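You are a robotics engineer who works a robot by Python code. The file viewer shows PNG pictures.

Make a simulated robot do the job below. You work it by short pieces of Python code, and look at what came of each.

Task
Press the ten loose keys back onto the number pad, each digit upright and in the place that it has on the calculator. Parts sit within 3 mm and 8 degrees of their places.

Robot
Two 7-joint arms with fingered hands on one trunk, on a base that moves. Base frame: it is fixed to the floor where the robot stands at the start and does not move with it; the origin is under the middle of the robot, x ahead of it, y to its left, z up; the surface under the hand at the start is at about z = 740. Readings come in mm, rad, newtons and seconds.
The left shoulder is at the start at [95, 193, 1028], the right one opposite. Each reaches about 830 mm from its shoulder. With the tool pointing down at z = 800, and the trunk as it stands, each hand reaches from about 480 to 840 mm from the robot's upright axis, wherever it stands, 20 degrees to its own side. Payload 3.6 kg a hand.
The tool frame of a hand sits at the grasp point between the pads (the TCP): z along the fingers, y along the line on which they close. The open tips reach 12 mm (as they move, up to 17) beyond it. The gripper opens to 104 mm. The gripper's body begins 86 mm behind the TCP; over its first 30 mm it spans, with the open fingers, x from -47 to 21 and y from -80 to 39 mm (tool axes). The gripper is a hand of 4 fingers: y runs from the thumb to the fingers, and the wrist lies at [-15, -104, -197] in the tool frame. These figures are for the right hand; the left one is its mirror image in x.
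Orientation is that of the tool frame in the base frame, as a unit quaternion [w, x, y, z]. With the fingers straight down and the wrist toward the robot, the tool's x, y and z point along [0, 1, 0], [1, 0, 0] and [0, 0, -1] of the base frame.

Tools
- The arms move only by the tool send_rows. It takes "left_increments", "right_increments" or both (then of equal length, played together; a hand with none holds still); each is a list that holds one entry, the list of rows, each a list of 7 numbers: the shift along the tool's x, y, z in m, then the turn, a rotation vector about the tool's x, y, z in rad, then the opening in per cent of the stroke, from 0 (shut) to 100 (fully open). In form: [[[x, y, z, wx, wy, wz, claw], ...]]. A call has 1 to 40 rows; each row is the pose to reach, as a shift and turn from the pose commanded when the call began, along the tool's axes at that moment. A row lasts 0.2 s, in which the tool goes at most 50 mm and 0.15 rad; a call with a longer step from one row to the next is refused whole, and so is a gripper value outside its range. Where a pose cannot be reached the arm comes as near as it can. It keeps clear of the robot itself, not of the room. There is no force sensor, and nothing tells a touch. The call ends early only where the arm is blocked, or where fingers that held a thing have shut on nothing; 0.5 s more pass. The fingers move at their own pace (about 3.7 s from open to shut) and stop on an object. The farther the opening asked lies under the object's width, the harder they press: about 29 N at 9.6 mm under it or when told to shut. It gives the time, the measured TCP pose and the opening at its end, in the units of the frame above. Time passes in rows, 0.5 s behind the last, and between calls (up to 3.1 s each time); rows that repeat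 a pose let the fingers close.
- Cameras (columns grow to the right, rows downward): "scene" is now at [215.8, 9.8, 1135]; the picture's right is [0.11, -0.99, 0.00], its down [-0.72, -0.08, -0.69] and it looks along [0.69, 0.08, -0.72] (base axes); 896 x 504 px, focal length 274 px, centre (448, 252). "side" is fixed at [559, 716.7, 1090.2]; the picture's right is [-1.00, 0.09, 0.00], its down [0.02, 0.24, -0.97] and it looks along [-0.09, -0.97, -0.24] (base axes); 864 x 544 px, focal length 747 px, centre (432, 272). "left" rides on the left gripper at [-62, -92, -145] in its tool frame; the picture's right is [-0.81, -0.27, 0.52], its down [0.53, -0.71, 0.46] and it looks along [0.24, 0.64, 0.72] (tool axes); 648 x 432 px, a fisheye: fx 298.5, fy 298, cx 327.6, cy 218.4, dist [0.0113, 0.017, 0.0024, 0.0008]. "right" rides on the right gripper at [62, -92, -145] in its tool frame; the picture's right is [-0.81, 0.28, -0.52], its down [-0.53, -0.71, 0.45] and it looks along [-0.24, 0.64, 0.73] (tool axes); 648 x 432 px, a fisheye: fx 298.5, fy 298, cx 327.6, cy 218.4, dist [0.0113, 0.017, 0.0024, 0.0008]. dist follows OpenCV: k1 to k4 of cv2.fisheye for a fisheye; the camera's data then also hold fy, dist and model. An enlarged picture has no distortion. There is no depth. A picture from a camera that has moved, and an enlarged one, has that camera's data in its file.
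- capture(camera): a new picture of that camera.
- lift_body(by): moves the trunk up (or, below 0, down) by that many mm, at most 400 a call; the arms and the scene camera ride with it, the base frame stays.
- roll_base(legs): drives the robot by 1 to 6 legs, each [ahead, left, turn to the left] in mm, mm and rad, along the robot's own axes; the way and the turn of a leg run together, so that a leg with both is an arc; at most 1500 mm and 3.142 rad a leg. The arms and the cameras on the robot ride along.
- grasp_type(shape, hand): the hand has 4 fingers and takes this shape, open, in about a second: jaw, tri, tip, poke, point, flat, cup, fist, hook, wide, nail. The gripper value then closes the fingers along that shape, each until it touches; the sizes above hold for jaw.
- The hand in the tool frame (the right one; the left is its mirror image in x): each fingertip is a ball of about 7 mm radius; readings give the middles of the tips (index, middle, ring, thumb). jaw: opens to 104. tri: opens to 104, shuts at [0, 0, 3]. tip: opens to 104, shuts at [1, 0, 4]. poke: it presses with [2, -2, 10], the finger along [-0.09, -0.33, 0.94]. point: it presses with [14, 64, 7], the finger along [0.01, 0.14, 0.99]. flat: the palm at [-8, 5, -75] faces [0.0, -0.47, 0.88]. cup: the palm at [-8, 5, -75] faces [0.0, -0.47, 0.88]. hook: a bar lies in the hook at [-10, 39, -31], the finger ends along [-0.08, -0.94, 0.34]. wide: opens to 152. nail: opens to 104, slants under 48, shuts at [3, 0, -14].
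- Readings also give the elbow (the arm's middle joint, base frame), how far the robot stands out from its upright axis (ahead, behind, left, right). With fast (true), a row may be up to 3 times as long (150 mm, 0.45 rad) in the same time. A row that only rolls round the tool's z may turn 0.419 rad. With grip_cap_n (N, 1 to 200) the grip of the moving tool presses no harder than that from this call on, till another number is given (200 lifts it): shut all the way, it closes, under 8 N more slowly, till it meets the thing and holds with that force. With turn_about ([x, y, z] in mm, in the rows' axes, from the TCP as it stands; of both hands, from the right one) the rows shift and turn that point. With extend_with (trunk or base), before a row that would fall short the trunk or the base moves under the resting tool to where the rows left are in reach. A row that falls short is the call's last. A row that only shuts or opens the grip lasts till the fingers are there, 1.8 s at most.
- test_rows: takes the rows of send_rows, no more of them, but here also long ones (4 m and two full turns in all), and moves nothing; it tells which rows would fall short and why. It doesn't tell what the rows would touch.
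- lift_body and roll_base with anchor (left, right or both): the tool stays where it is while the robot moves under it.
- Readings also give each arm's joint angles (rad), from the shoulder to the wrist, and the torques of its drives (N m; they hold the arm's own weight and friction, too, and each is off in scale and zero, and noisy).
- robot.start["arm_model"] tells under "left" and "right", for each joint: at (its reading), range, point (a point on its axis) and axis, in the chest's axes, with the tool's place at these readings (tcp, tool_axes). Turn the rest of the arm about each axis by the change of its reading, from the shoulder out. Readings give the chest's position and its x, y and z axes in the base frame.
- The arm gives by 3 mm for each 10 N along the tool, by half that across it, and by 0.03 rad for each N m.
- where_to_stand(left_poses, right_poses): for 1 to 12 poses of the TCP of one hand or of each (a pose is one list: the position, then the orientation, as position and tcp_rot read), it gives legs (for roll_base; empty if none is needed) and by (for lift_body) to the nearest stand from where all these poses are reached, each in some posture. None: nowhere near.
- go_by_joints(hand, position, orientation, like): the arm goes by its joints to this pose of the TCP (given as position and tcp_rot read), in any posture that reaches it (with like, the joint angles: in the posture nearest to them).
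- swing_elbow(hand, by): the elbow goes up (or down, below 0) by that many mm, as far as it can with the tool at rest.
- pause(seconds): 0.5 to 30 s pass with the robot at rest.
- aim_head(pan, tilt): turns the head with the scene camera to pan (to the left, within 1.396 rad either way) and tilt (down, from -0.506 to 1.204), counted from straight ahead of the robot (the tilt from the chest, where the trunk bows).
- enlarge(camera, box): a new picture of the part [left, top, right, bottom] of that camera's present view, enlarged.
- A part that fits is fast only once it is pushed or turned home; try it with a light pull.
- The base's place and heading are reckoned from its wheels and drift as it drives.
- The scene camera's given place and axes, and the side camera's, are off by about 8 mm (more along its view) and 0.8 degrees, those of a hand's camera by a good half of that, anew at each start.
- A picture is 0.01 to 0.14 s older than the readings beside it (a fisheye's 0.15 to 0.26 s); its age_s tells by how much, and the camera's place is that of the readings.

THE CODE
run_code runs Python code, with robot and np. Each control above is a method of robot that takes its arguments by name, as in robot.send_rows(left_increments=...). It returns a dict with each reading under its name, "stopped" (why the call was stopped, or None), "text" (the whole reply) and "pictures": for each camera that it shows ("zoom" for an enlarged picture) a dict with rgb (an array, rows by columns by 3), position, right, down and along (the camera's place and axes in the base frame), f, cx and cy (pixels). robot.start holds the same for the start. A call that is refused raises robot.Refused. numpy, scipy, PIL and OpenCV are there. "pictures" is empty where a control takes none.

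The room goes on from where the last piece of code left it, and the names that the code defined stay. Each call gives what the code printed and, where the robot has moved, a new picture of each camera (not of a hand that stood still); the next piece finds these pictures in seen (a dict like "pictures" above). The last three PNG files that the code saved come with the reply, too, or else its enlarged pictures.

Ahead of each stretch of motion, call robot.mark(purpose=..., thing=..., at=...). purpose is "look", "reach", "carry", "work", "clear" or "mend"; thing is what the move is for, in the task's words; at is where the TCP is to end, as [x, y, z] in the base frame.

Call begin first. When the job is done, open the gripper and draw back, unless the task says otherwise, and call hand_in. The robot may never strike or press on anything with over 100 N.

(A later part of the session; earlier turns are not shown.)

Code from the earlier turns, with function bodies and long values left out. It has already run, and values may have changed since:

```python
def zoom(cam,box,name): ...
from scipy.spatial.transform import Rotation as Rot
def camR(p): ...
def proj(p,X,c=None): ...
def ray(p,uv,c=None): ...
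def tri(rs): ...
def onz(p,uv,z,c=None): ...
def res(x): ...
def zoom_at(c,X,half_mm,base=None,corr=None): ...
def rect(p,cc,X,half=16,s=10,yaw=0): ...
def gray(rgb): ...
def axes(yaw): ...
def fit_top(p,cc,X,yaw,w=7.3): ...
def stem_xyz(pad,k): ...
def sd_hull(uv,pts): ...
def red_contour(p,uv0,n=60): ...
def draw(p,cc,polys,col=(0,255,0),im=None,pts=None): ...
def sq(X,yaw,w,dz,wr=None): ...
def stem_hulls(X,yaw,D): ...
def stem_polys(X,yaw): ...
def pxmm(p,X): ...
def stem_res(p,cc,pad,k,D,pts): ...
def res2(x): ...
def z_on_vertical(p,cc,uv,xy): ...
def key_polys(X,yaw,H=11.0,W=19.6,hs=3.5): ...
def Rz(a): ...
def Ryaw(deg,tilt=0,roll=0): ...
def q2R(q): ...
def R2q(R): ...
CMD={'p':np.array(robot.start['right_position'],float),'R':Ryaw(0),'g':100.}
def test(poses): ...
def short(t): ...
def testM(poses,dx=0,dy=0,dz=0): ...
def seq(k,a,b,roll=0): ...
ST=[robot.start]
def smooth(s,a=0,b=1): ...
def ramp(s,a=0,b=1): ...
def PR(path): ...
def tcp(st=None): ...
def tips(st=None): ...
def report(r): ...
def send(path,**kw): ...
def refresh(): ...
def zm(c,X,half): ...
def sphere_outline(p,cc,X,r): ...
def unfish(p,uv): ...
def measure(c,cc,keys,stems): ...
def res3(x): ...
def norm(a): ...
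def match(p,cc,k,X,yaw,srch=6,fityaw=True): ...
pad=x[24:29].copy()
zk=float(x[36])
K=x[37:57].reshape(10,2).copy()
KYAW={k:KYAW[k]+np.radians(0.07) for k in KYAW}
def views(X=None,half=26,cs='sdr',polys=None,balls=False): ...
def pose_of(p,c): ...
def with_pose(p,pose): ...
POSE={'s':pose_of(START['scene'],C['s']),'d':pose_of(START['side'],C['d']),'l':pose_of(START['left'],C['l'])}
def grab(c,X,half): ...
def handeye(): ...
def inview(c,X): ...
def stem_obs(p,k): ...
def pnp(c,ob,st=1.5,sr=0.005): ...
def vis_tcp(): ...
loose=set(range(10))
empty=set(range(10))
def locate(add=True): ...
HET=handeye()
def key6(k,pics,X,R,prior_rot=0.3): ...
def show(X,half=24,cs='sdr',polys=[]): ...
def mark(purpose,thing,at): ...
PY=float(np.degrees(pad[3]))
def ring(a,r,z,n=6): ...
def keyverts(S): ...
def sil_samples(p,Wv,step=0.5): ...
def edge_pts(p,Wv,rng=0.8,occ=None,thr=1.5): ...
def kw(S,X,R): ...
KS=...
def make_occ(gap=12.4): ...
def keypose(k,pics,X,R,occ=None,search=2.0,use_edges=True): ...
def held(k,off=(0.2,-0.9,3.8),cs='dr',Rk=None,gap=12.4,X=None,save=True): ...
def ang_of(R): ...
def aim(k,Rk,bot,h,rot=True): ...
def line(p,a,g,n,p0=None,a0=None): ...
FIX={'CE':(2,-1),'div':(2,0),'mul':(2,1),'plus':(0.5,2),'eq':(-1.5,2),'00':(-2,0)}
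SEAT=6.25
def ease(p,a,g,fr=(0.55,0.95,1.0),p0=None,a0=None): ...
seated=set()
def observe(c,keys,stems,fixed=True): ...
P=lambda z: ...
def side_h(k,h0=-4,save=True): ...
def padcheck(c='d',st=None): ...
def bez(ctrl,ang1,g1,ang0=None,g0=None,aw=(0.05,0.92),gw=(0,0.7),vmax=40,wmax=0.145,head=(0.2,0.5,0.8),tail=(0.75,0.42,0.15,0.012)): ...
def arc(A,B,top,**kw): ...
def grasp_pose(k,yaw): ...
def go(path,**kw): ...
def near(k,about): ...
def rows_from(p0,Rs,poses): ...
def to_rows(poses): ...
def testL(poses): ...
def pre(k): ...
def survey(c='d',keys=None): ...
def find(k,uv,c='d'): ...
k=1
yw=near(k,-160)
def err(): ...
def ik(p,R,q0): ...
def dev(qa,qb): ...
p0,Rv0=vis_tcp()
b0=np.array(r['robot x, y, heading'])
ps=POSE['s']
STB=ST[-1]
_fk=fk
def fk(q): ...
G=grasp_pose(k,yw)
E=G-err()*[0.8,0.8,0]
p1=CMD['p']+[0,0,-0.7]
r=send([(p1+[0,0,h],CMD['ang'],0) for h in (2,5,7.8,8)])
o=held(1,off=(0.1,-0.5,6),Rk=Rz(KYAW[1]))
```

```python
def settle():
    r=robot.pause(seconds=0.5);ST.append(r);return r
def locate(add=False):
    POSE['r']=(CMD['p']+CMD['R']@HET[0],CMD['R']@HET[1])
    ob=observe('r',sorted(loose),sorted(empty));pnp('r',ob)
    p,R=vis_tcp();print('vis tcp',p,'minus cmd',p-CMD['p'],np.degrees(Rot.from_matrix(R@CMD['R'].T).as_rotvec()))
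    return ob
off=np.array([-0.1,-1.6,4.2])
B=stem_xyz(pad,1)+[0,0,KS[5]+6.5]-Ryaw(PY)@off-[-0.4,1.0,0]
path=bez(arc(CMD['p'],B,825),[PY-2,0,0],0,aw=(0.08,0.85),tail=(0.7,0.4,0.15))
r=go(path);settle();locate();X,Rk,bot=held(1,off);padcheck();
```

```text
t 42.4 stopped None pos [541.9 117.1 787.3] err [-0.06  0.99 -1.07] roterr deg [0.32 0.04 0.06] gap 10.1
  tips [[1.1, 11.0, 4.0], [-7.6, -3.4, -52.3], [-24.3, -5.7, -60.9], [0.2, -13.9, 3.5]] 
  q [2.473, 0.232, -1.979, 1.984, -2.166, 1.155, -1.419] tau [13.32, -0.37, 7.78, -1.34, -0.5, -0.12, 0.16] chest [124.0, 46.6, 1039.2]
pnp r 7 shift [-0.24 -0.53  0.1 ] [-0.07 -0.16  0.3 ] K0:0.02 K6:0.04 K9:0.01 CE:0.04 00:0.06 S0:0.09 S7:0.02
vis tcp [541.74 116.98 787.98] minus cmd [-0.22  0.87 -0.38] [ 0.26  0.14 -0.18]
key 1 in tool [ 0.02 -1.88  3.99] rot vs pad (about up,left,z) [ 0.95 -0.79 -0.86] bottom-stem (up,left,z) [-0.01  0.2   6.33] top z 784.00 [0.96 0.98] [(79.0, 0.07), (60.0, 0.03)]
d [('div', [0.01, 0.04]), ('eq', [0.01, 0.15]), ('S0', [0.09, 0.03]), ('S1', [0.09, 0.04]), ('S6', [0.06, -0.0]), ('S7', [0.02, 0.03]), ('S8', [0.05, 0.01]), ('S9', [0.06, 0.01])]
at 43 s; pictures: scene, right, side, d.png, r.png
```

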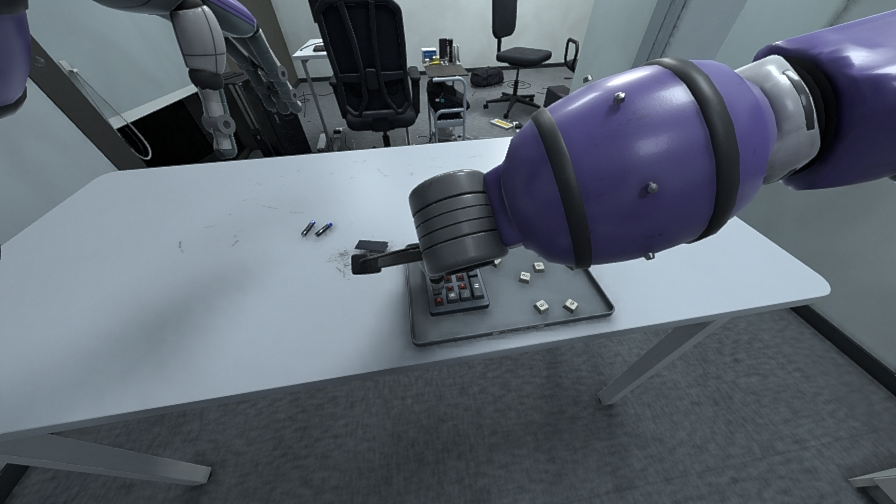

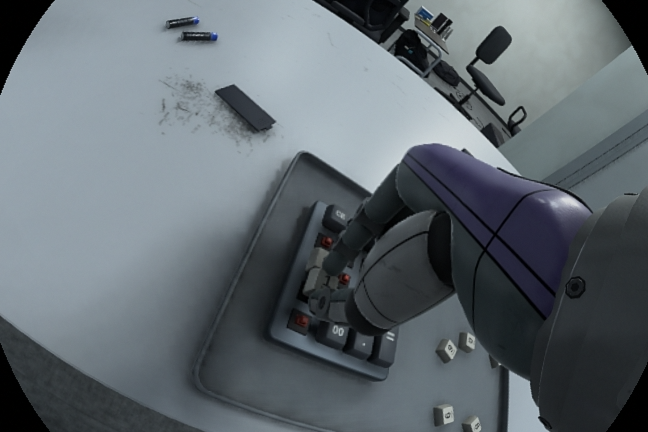

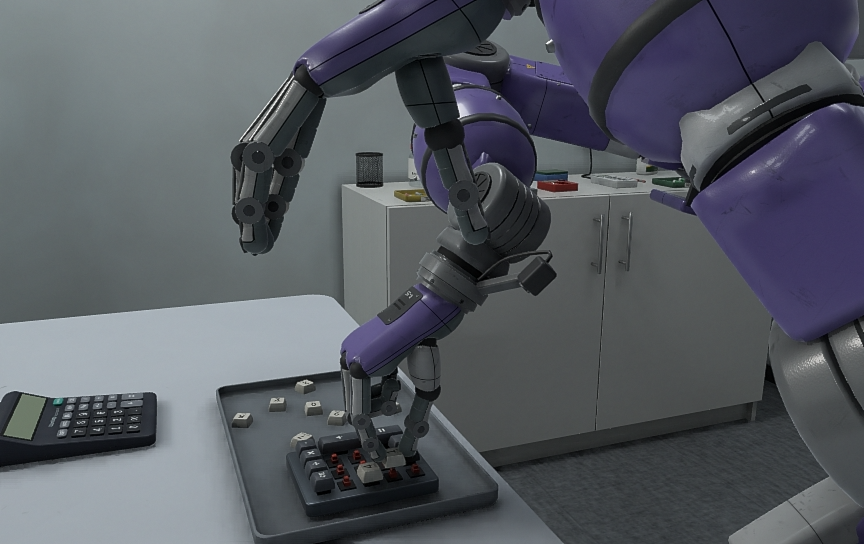

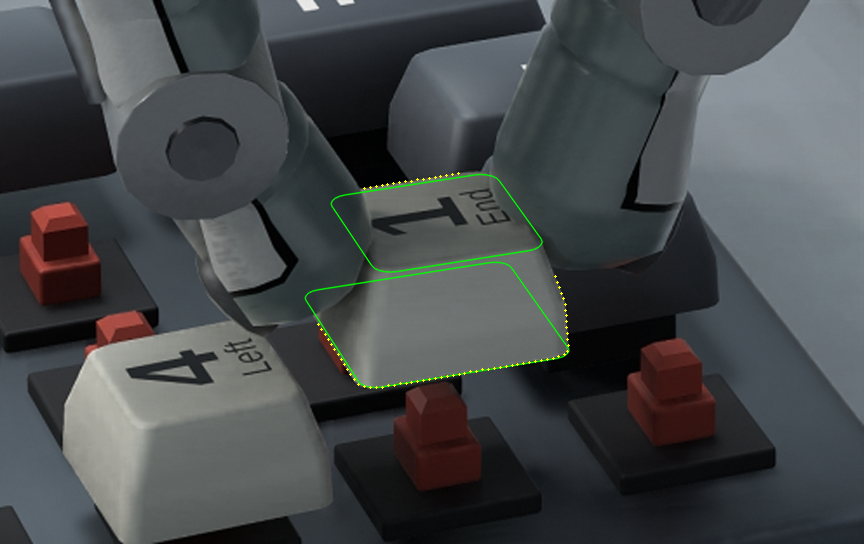

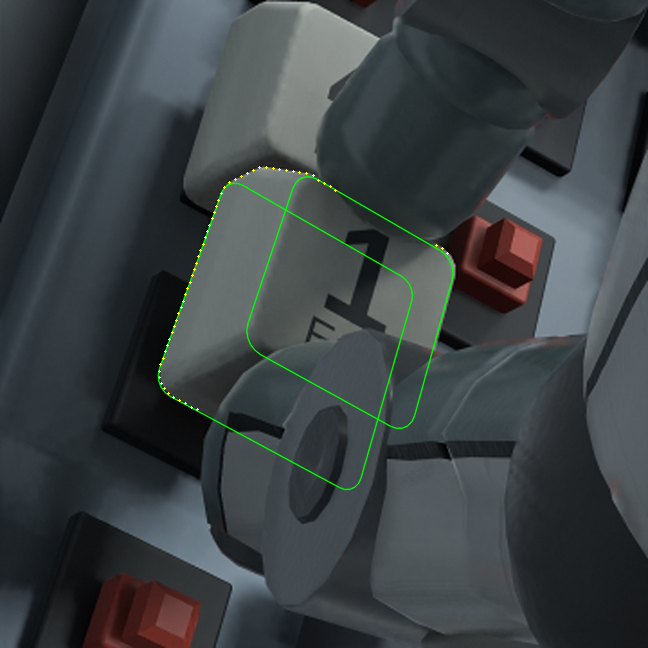

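```python
def aim(k,Rk,bot,h,rot=True,lean=(0,0),d=(0,0)):
    Rp=Rz(pad[3]);dR=Rp@Rot.from_rotvec(np.radians([lean[0],lean[1],0])).as_matrix()@Rk.T if rot else np.eye(3);p0,_=vis_tcp()
    return CMD['p']+(stem_xyz(pad,k)+Rp@[d[0],d[1],h]+dR@(p0-bot)-p0),ang_of(dR@CMD['R'])
p,a=aim(1,Rk,bot,2.2,lean=(0,-5),d=(0.2,0));print(p-CMD['p'],a)
r=go(ease(p,a,0,(0.45,0.85,1)),grip_cap_n=1.5);settle();locate();X,Rk,bot=held(1,off,Rk=Rz(pad[3])@Rot.from_rotvec([0,-0.087,0]).as_matrix());print(side_h(4,save=False))
```

```text
[-0.8  -0.18 -4.04] [15.17 -4.23 -0.87]
t 43.9 stopped None pos [539.4 116.  784.2] err [-1.76  0.07 -0.13] roterr deg [-0.01 -0.07  0.07] gap 10.5
  tips [[0.8, 12.3, 4.1], [-7.2, -2.7, -50.4], [-24.7, -6.7, -59.5], [0.2, -13.9, 3.5]] 
  q [2.482, 0.218, -2.018, 2.035, -2.279, 1.182, -1.333] tau [12.9, 0.04, 7.61, -1.17, -0.58, -0.05, 0.1] chest [125.2, 47.5, 1038.9]
pnp r 8 shift [-0.58 -0.37 -0.3 ] [-0.06 -0.05  0.1 ] K0:0.03 K6:0.04 K9:0.02 CE:0.02 eq:0.06 S0:0.07 S5:0.05 S7:0.02
vis tcp [540.66 116.66 784.2 ] minus cmd [-0.51  0.72 -0.13] [ 0.07  0.07 -0.07]
key 1 in tool [-0.2  -1.44  4.43] rot vs pad (about up,left,z) [-0.47 -4.54 -0.81] bottom-stem (up,left,z) [ 0.28 -0.4   2.04] top z 779.68 [0.96 0.98] [(80.0, 0.04), (58.0, 0.03)]
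-4.54
at 44 s; pictures: scene, right, side, d.png, r.png
```

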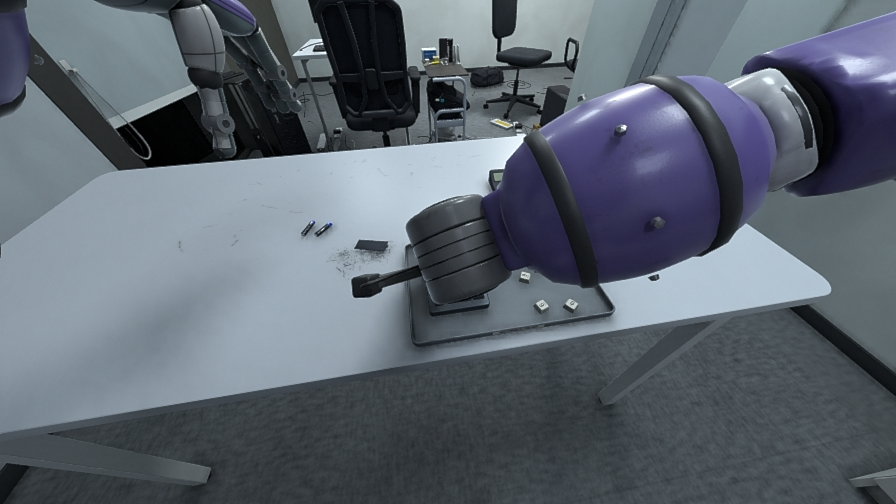

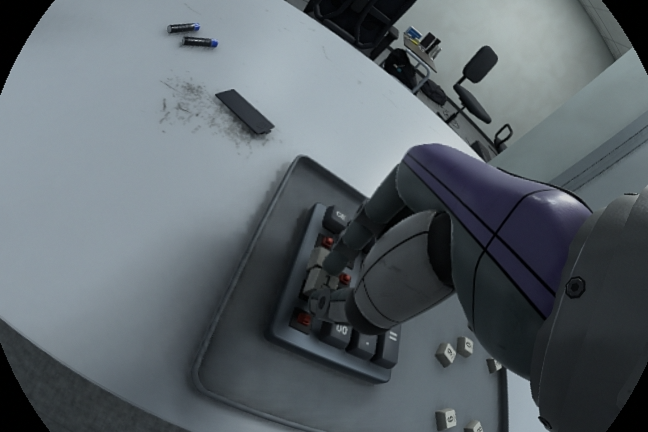

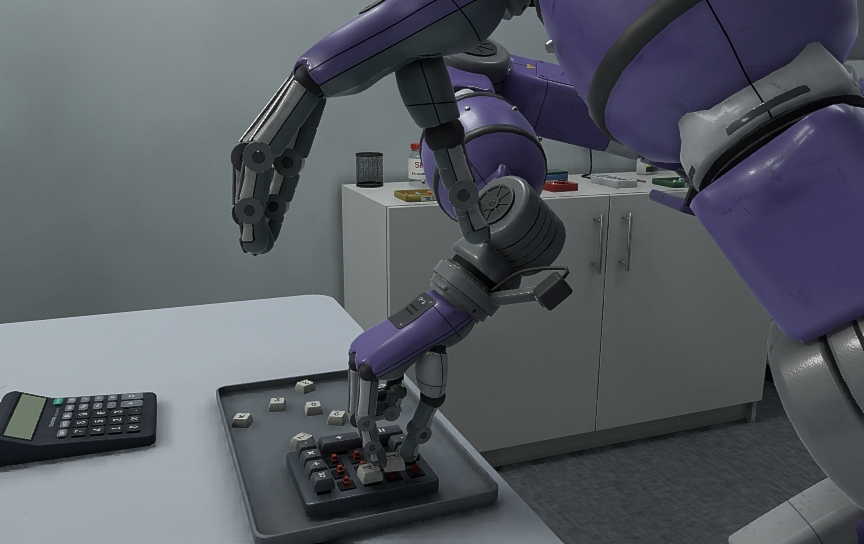

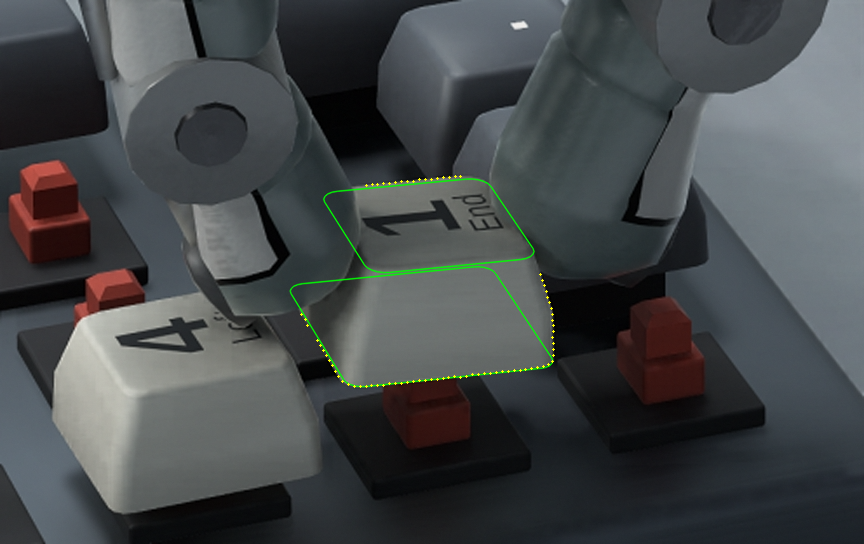

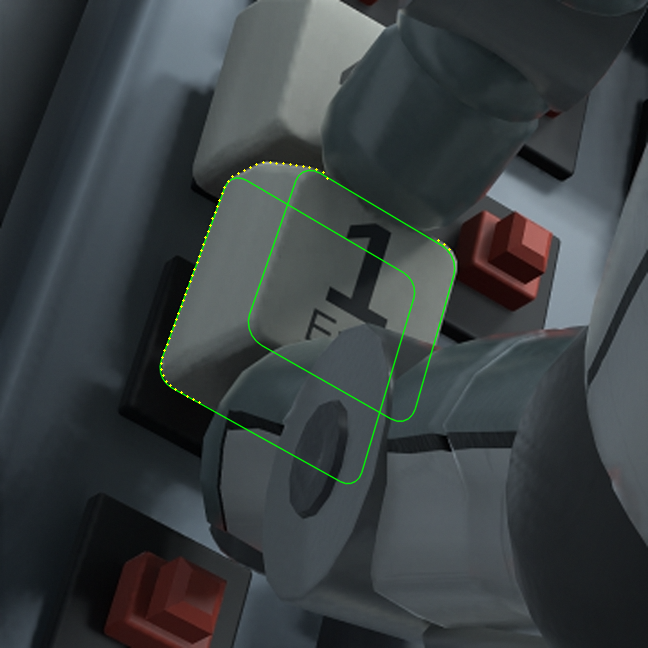

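```python
p1=CMD['p']+Rz(pad[3])@[-0.15,0.35,0]
r=send([(p1,CMD['ang'],0),(p1,CMD['ang'],0),(p1,CMD['ang'],19)]);settle();empty.discard(1);locate()
X,Rk,bot=held(1,X=stem_xyz(pad,1)+[0,0,8],gap=16);print(side_h(4,save=False))
```

```text
t 45.8 stopped None pos [539.5 116.  784.2] err [-1.42 -0.23 -0.13] roterr deg [0.06 0.02 0.07] gap 19.2
  tips [[-0.8, 18.9, 3.4], [-8.1, -3.7, -49.4], [-24.7, -6.7, -59.5], [0.3, -20.1, 2.4]] 
  q [2.482, 0.218, -2.018, 2.033, -2.278, 1.182, -1.333] tau [13.23, 0.43, 6.95, -0.55, -0.63, -0.01, 0.16] chest [125.2, 47.5, 1038.9]
pnp r 6 shift [-0.29 -0.16 -0.17] [-0.03 -0.04  0.1 ] K0:0.01 K6:0.02 K9:0.02 CE:0.02 S5:0.02 S7:0.03
vis tcp [540.62 116.62 784.23] minus cmd [-0.3  0.4 -0.1] [ 0.08  0.04 -0.07]
key 1 in tool [ 0.22 -1.48  8.95] rot vs pad (about up,left,z) [ 0.3  -0.86  0.85] bottom-stem (up,left,z) [-0.11  0.06 -2.47] top z 775.20 [0.95 0.94] [(126.0, 0.05), (85.0, 0.09)]
-3.96
at 46 s; pictures: scene, right, side, d.png, r.png
```

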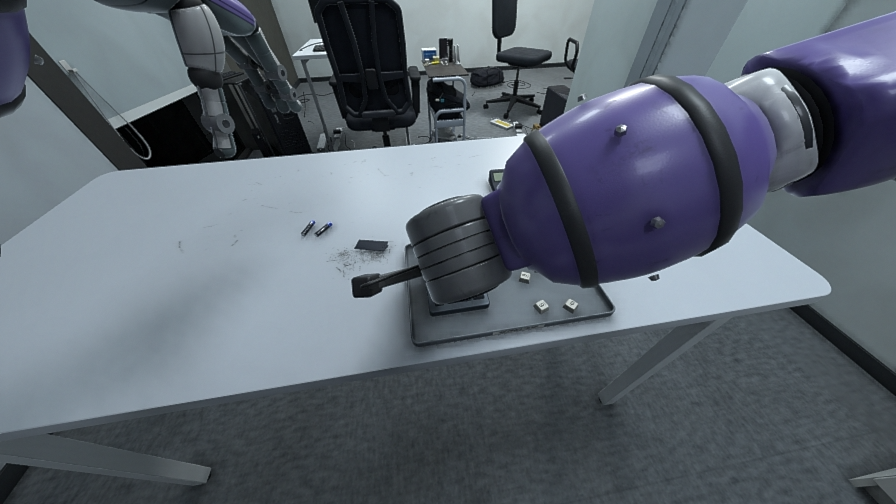

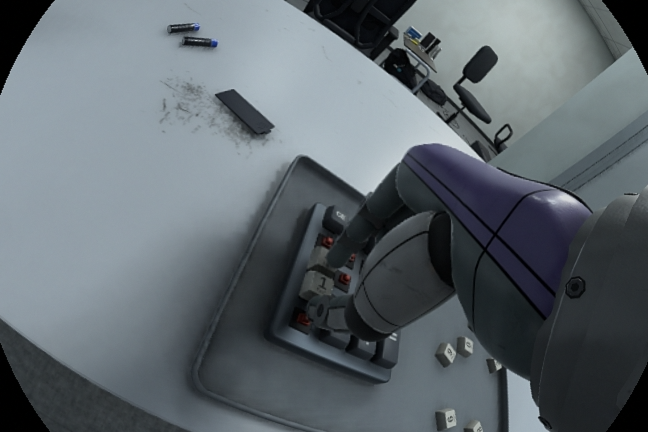

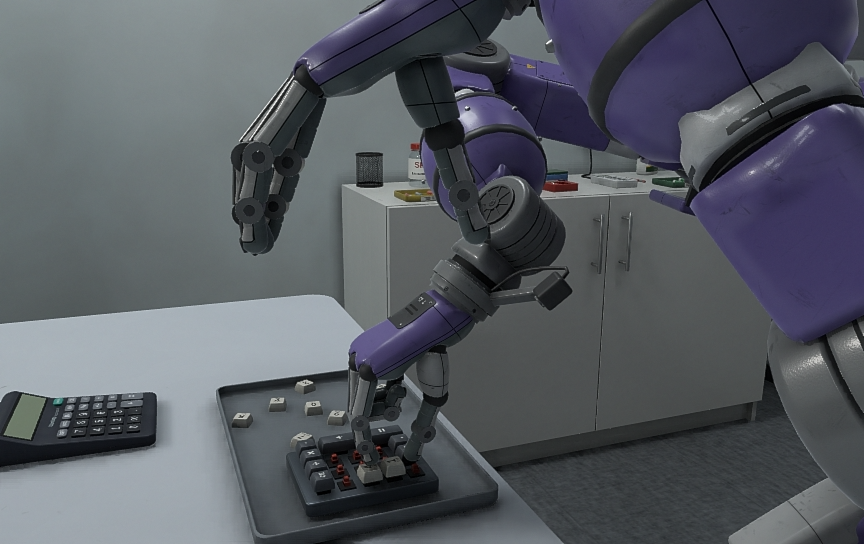

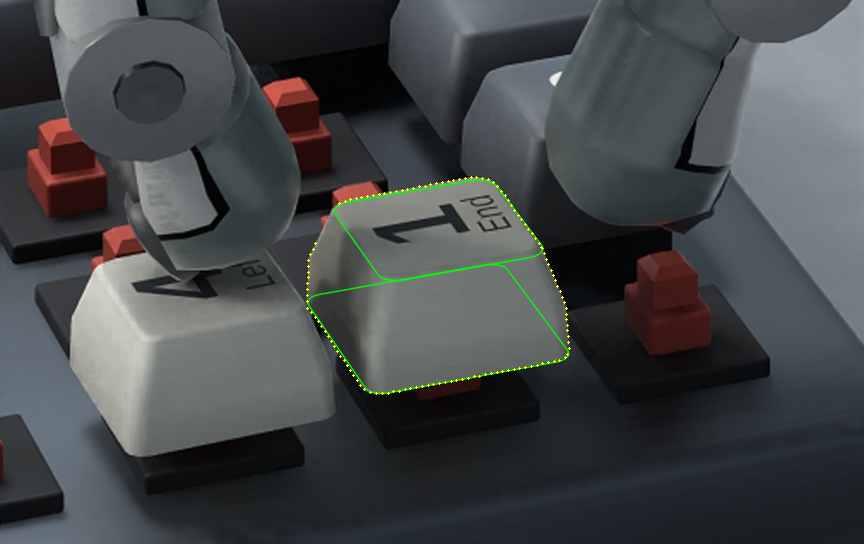

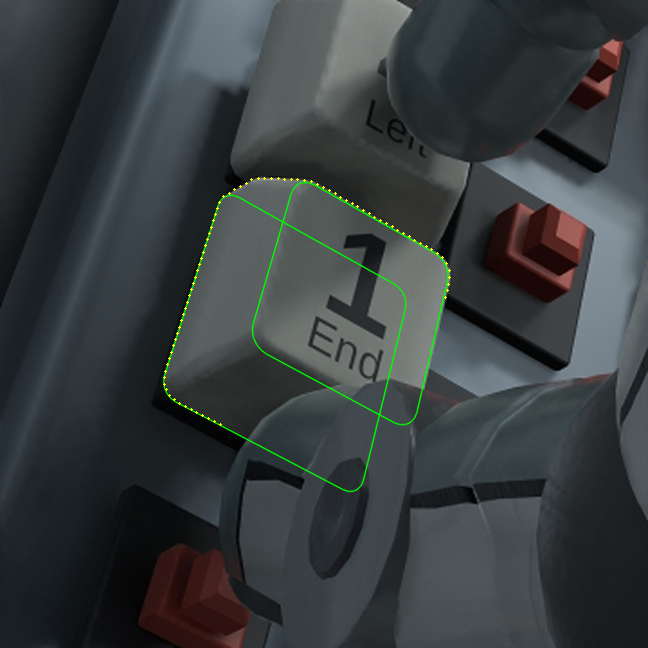

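```python
POFF=np.array([0.5,-1.6,0])
def press(k,depth=777.0):
    yw=PY+90*np.round((CMD['ang'][0]-PY)/90);a=np.array([yw,0,0]);g=CMD['g']
    xy=(stem_xyz(pad,k)-Ryaw(yw)@POFF-err())[:2];P=lambda z:np.r_[xy,z]
    mark('work','key %d'%k,P(781.7))
    p0=CMD['p'];top=max(790.5,p0[2]+2)
    path=[(np.r_[p0[:2],(p0[2]+top)/2],(CMD['ang']*2+a)/3,g),(P(top),a,g),(P(top),a,0)]+[(P(z),a,0) for z in (787,783,779.5,depth)]
    r=go(path,grip_cap_n=8);h=side_h(k);print('pressed: bottom edge',h);return r
r=press(1)
```

```text
t 48.9 stopped None pos [541.3 117.5 780.4] err [-0.73  1.36  3.4 ] roterr deg [-0.05 -0.25  0.1 ] gap 0.0
  tips [[2.7, 3.6, 4.3], [-9.0, -2.9, -56.2], [-24.9, -5.6, -63.3], [-0.1, -6.6, 2.8]] 
  q [2.478, 0.229, -2.005, 1.981, -2.185, 1.119, -1.435] tau [10.63, -0.88, 4.71, -0.38, -0.04, -0.27, 0.09] chest [125.0, 46.9, 1037.2]
pressed: bottom edge -5.72
at 49 s; pictures: scene, right, side, d.png
```

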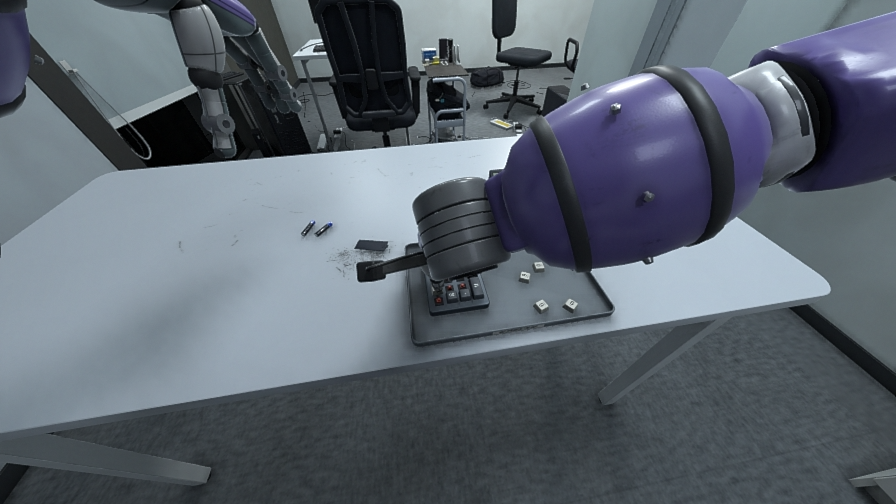

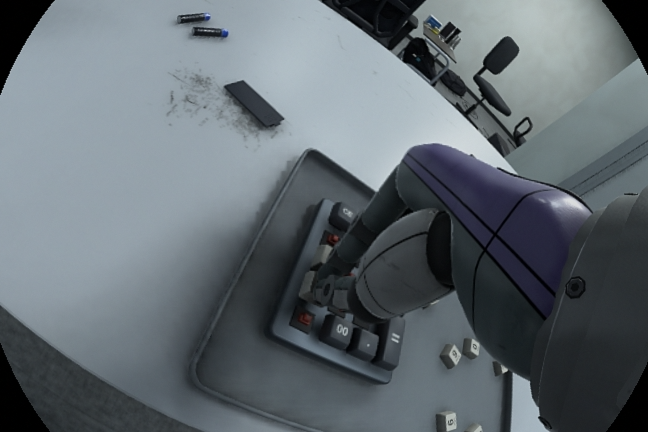

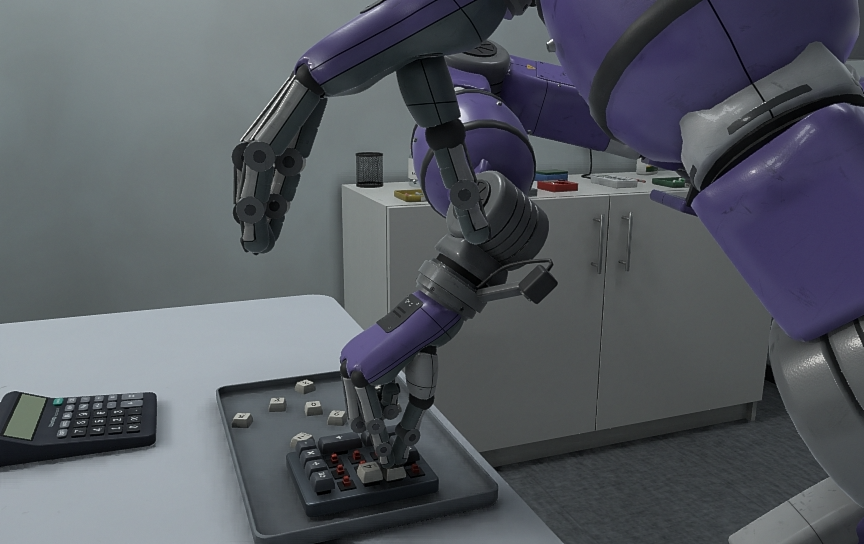

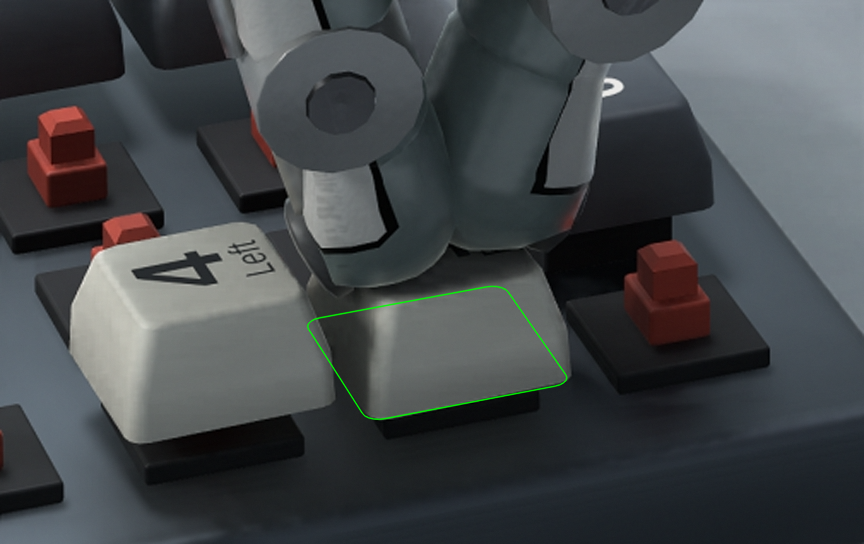

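```python
seated.add(1)
qn=np.array(ST[-1]['right_joint angles']);qf=np.array([2.3,0.5,-1.7,1.4,1.4,-1.0,0.4])
for A,aa in (([580,80,850],[16,0,0]),([600,70,850],[16,-12,0]),([620,70,860],[10,-20,0]),([620,70,860],[-10,-20,0])):
    qa,ea=ik(np.array(A),Ryaw(*aa),qn)
    for B,ab in (([695,-20,850],[40,0,0]),([700,-10,860],[40,-15,0]),([700,0,860],[55,-20,0]),([700,0,860],[25,-15,0])):
        qb,eb=ik(np.array(B),Ryaw(*ab),qf);print(A,aa,B,ab,qa,qb,round(ea+eb,1),dev(qa,qb)[:3])
```

```text
[580, 80, 850] [16, 0, 0] [695, -20, 850] [40, 0, 0] [ 2.63  0.36 -1.98  1.93 -1.96  1.04 -1.67] [ 2.33  0.59 -1.7   1.46  1.56 -0.89  0.2 ] 0.0 (238, np.float64(846.0), array([ 779.,  216., 1043.]))
[580, 80, 850] [16, 0, 0] [700, -10, 860] [40, -15, 0] [ 2.63  0.36 -1.98  1.93 -1.96  1.04 -1.67] [ 2.29  0.72 -1.7   1.63  1.34 -0.61  0.38] 0.0 (197, np.float64(845.0), array([ 740.,  200., 1015.]))
[580, 80, 850] [16, 0, 0] [700, 0, 860] [55, -20, 0] [ 2.63  0.36 -1.98  1.93 -1.96  1.04 -1.67] [ 2.26  0.71 -1.7   1.51  1.91 -0.5  -0.35] 0.0 (204, np.float64(843.0), array([ 756.,  200., 1023.]))
[580, 80, 850] [16, 0, 0] [700, 0, 860] [25, -15, 0] [ 2.63  0.36 -1.98  1.93 -1.96  1.04 -1.67] [ 2.3   0.66 -1.7   1.73  0.94 -0.81  0.94] 0.0 (199, np.float64(846.0), array([ 728.,  211., 1013.]))
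[600, 70, 850] [16, -12, 0] [695, -20, 850] [40, 0, 0] [ 2.58  0.43 -2.    2.04 -2.32  1.07 -1.48] [ 2.33  0.59 -1.7   1.46  1.56 -0.89  0.2 ] 0.0 (216, np.float64(835.0), array([ 778.,  201., 1026.]))
[600, 70, 850] [16, -12, 0] [700, -10, 860] [40, -15, 0] [ 2.58  0.43 -2.    2.04 -2.32  1.07 -1.48] [ 2.29  0.72 -1.7   1.63  1.34 -0.61  0.38] 0.0 (175, np.float64(832.0), array([737., 185., 998.]))
[600, 70, 850] [16, -12, 0] [700, 0, 860] [55, -20, 0] [ 2.58  0.43 -2.    2.04 -2.32  1.07 -1.48] [ 2.26  0.71 -1.7   1.51  1.91 -0.5  -0.35] 0.0 (179, np.float64(826.0), array([ 752.,  184., 1002.]))
[600, 70, 850] [16, -12, 0] [700, 0, 860] [25, -15, 0] [ 2.58  0.43 -2.    2.04 -2.32  1.07 -1.48] [ 2.3   0.66 -1.7   1.73  0.94 -0.81  0.94] 0.0 (182, np.float64(835.0), array([726., 197., 999.]))
[620, 70, 860] [10, -20, 0] [695, -20, 850] [40, 0, 0] [ 2.56  0.39 -2.    2.04 -2.48  1.2  -1.32] [ 2.33  0.59 -1.7   1.46  1.56 -0.89  0.2 ] 0.0 (193, np.float64(825.0), array([ 776.,  205., 1015.]))
[620, 70, 860] [10, -20, 0] [700, -10, 860] [40, -15, 0] [ 2.56  0.39 -2.    2.04 -2.48  1.2  -1.32] [ 2.29  0.72 -1.7   1.63  1.34 -0.61  0.38] 0.0 (158, np.float64(822.0), array([735., 187., 987.]))
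[620, 70, 860] [10, -20, 0] [700, 0, 860] [55, -20, 0] [ 2.56  0.39 -2.    2.04 -2.48  1.2  -1.32] [ 2.26  0.71 -1.7   1.51  1.91 -0.5  -0.35] 0.0 (162, np.float64(814.0), array([750., 187., 993.]))
[620, 70, 860] [10, -20, 0] [700, 0, 860] [25, -15, 0] [ 2.56  0.39 -2.    2.04 -2.48  1.2  -1.32] [ 2.3   0.66 -1.7   1.73  0.94 -0.81  0.94] 0.0 (171, np.float64(827.0), array([724., 200., 988.]))
[620, 70, 860] [-10, -20, 0] [695, -20, 850] [40, 0, 0] [ 2.56  0.2  -1.98  1.93 -2.31  1.51 -1.1 ] [ 2.33  0.59 -1.7   1.46  1.56 -0.89  0.2 ] 0.0 (203, np.float64(809.0), array([ 769.,  235., 1007.]))
[620, 70, 860] [-10, -20, 0] [700, -10, 860] [40, -15, 0] [ 2.56  0.2  -1.98  1.93 -2.31  1.51 -1.1 ] [ 2.29  0.72 -1.7   1.63  1.34 -0.61  0.38] 0.0 (183, np.float64(805.0), array([731., 213., 983.]))
[620, 70, 860] [-10, -20, 0] [700, 0, 860] [55, -20, 0] [ 2.56  0.2  -1.98  1.93 -2.31  1.51 -1.1 ] [ 2.26  0.71 -1.7   1.51  1.91 -0.5  -0.35] 0.0 (195, np.float64(800.0), array([748., 216., 997.]))
[620, 70, 860] [-10, -20, 0] [700, 0, 860] [25, -15, 0] [ 2.56  0.2  -1.98  1.93 -2.31  1.51 -1.1 ] [ 2.3   0.66 -1.7   1.73  0.94 -0.81  0.94] 0.0 (190, np.float64(810.0), array([719., 224., 977.]))
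at 49 s; pictures: none, as the robot has not moved
```

```python
k=5;yw=near(5,80);GOFF=np.array([0.1,-1.0,4.5]);G=grasp_pose(k,yw)
mark('reach','key 5',G)
A=np.array([615,55,852.]);B=np.array([700,-15,855.]);ab=[42,-14,0]
r=go(bez([CMD['p'],CMD['p']+[0,0,45],CMD['p']+[0,0,70],A],[PY,-10,0],24,aw=(0.3,1),gw=(0.12,0.5),head=(0.25,0.6),tail=(0.7,0.3)))
qb,eb=ik(B,Ryaw(*ab),qf);print(qb,dev(np.array(r['right_joint angles']),qb))
r=robot.go_by_joints(hand='right',position=B.tolist(),orientation=[float(v) for v in R2q(Ryaw(*ab))],like=qb.tolist());ST.append(r)
CMD.update(p=B.copy(),ang=np.array(ab,float),R=Ryaw(*ab));report(r)
print(side_h(1),side_h(4,save=False))
```

```text
t 50.5 stopped None pos [613.8  54.6 850.8] err [-1.2 -0.4 -1.2] roterr deg [-0.06  0.08  0.08] gap 27.2
  tips [[-0.5, 18.6, 3.7], [-7.9, -2.7, -48.7], [-25.5, -7.1, -55.4], [0.0, -19.7, 1.9]] 
  q [2.59, 0.464, -2.011, 1.99, -2.246, 0.998, -1.59] tau [13.38, -0.53, 7.82, -0.95, -0.7, -0.26, 0.16] chest [123.3, 47.2, 1039.1]
[ 2.29  0.72 -1.7   1.6   1.43 -0.61  0.26] (181, np.float64(837.0), array([ 748.,  173., 1003.]), array([534., -15., 837.]))
t 55.3 stopped None pos [699.5 -15.5 853.8] err [-0.5 -0.5 -1.2] roterr deg [-0.1   0.13 -0.17] gap 27.2
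  tips [[-0.5, 18.6, 3.7], [-8.1, -3.1, -46.8], [-25.5, -7.1, -55.4], [0.0, -19.7, 1.9]] 
  q [2.217, 0.723, -1.609, 1.602, 1.389, -0.665, 0.246] tau [15.32, -0.83, 9.12, -0.15, -0.03, 0.69, 0.15] chest [123.2, 47.4, 1039.2]
-3.7 -3.68
at 55 s; pictures: scene, right, side, d.png
```

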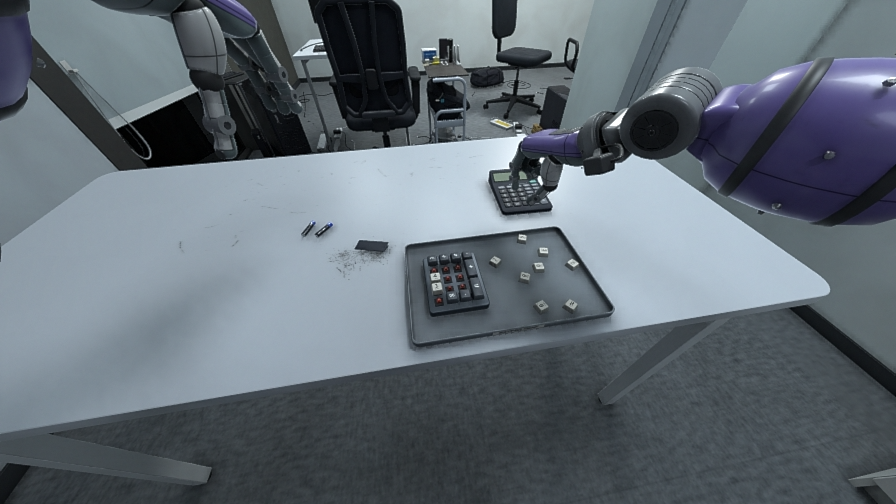

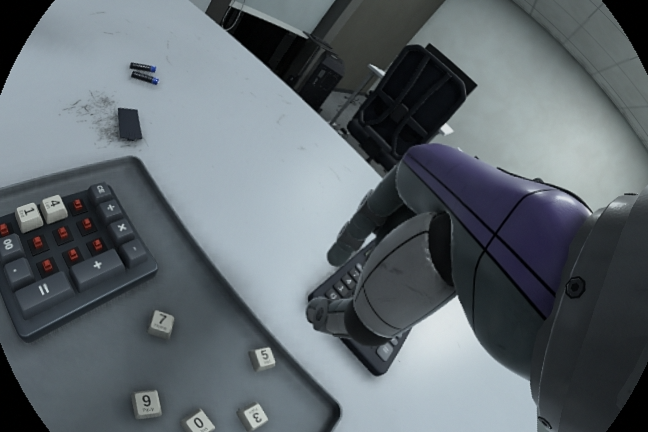

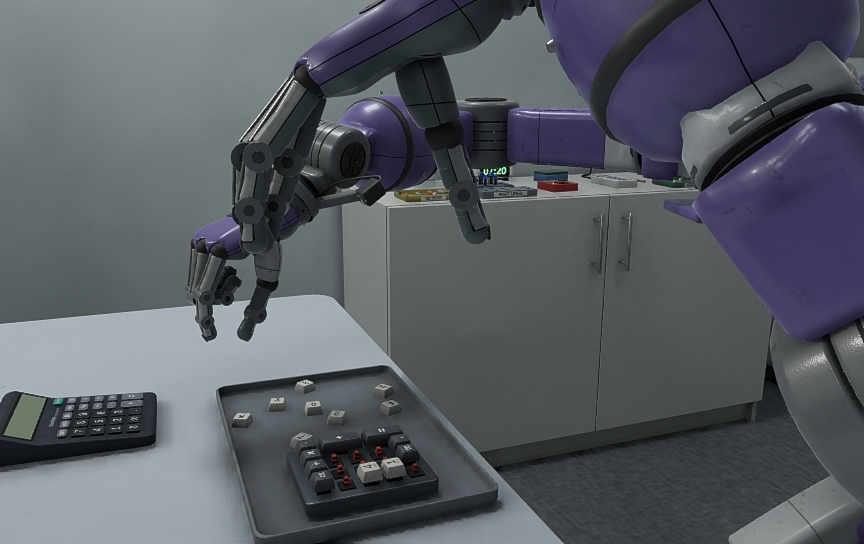

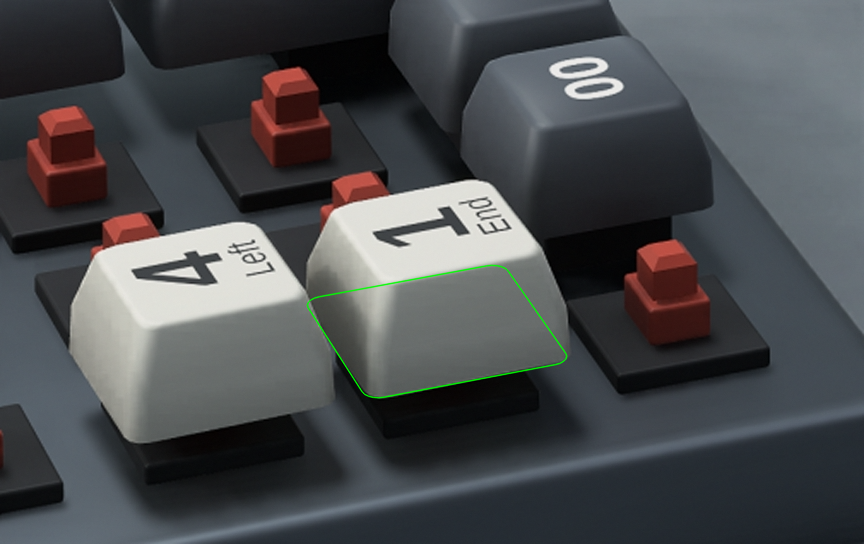

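```python
SEATP={}
def observe(c,keys,stems,fixed=True):
    ob=[]
    L=[(k,np.r_[K[k],zk],KYAW[k],'K%d'%k) for k in keys]
    if fixed: L+=[(n,stem_xyz(pad,ij)+[0,0,SEAT],pad[3],n) for n,ij in FIX.items()]+[(k,v[0],v[1],'P%d'%k) for k,v in SEATP.items()]
    for k,X,yw,nm in L:
        if not inview(c,X): continue
        p=grab(c,X,22);Y,y,s=match(p,None,k,X,yw,fityaw=k in range(10))
        if s>0.92: ob.append((nm,p,X,proj(p,Y)))
    for k in stems:
        X=stem_xyz(pad,k)
        if not inview(c,X): continue
        p=grab(c,X-[0,0,3],20);o=stem_obs(p,k)
        if o: ob.append(('S%d'%k,p,o[0],o[1]))
    return ob
POSE['l']=(POSE['l'][0]+[45.7,48,0],POSE['l'][1]);pnp('l',observe('l',sorted(loose),sorted(empty)),3,0.01)
def verify(k,cs='dsl'):
    X=stem_xyz(pad,k)+[0,0,SEAT];rs=[];ys=[];ss=[]
    for c in cs:
        p=grab(c,X,22);Y,y,s=match(p,None,k,X,pad[3]);ss.append(s)
        if s>0.9: rs.append(ray(p,proj(p,Y)));ys.append(y)
    if len(rs)<2: print('key',k,'not seen twice',ss);return
    Y,e=tri(rs);SEATP[k]=(Y,np.mean(ys))
    print('key',k,'off seat (up,left,z)',Rz(pad[3]).T@(Y-X),'yaw %.1f'%np.degrees(np.mean(ys)-pad[3]),'ray miss',np.array(e),np.array(ss))
verify(4);verify(1);survey('d',[5])
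locate();e=err()
GOFF=np.array([0.1,-1.0,5.3]);G=grasp_pose(5,yw)-e*[1,1,0.5]
path=bez([CMD['p'],G+[0,0,60],G+[0,0,30],G],[yw,0,0],24,aw=(0,0.75),vmax=25,tail=(0.75,0.45,0.2))
r=go(path);settle();locate();V=pre(5)
```

```text
pnp l 19 shift [ 0.04 -0.54  0.48] [-0.05  0.07  0.01] K0:0.01 K2:0.02 K3:0.03 K5:0.03 K7:0.03 K9:0.03 CE:0.07 div:0.07 mul:0.09 eq:0.10 00:0.04 S0:0.15 S2:0.04 S3:0.04 S5:0.03 S6:0.04 S7:0.12 S8:0.09 S9:0.07
key 4 off seat (up,left,z) [-0.02 -0.02 -0.21] yaw 1.5 ray miss [0.15 0.21 0.08] [0.98 0.99 0.99]
key 1 off seat (up,left,z) [-0.39 -0.03 -0.21] yaw 1.6 ray miss [0.15 0.2  0.06] [0.98 0.99 0.99]
d 5 [ 0.03 -0.08] 0.05 0.98
pnp r 16 shift [ 0.17 -0.43 -0.42] [-0.15  0.12 -0.04] K3:0.04 K5:0.05 K7:0.04 K9:0.05 CE:0.03 div:0.06 eq:0.09 P4:0.18 P1:0.18 S2:0.11 S3:0.06 S5:0.06 S6:0.09 S7:0.02 S8:0.04 S9:0.04
vis tcp [699.97 -15.49 855.58] minus cmd [-0.03 -0.49  0.58] [-0.13 -0.03 -0.14]
t 57.6 stopped None pos [695.5 -31.1 759. ] err [ 0.49  0.   -0.39] roterr deg [ 0.1  -0.12  0.05] gap 27.1
  tips [[-0.5, 18.6, 3.7], [-8.1, -3.1, -46.8], [-25.5, -7.1, -55.4], [0.0, -19.7, 1.9]] 
  q [2.032, 0.461, -1.468, 0.997, 1.96, -1.108, -1.009] tau [17.54, 0.45, 7.3, 0.89, 0.46, 0.34, 0.13] chest [123.3, 47.3, 1038.6]
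pnp r 18 shift [-1.15  0.06 -0.21] [-0.07  0.23 -0.01] K0:0.03 K2:0.07 K3:0.01 K5:0.03 K6:0.03 K7:0.01 K8:0.03 K9:0.01 div:0.08 mul:0.07 eq:0.17 00:0.19 P4:0.21 P1:0.18 S2:0.09 S5:0.04 S7:0.03 S8:0.05
vis tcp [694.64 -31.53 759.23] minus cmd [-0.37 -0.43 -0.17] [ 0.03 -0.19 -0.13]
key in tool [-0.23 -1.01  4.84]
at 58 s; pictures: scene, right, side, d.png, r.png
```

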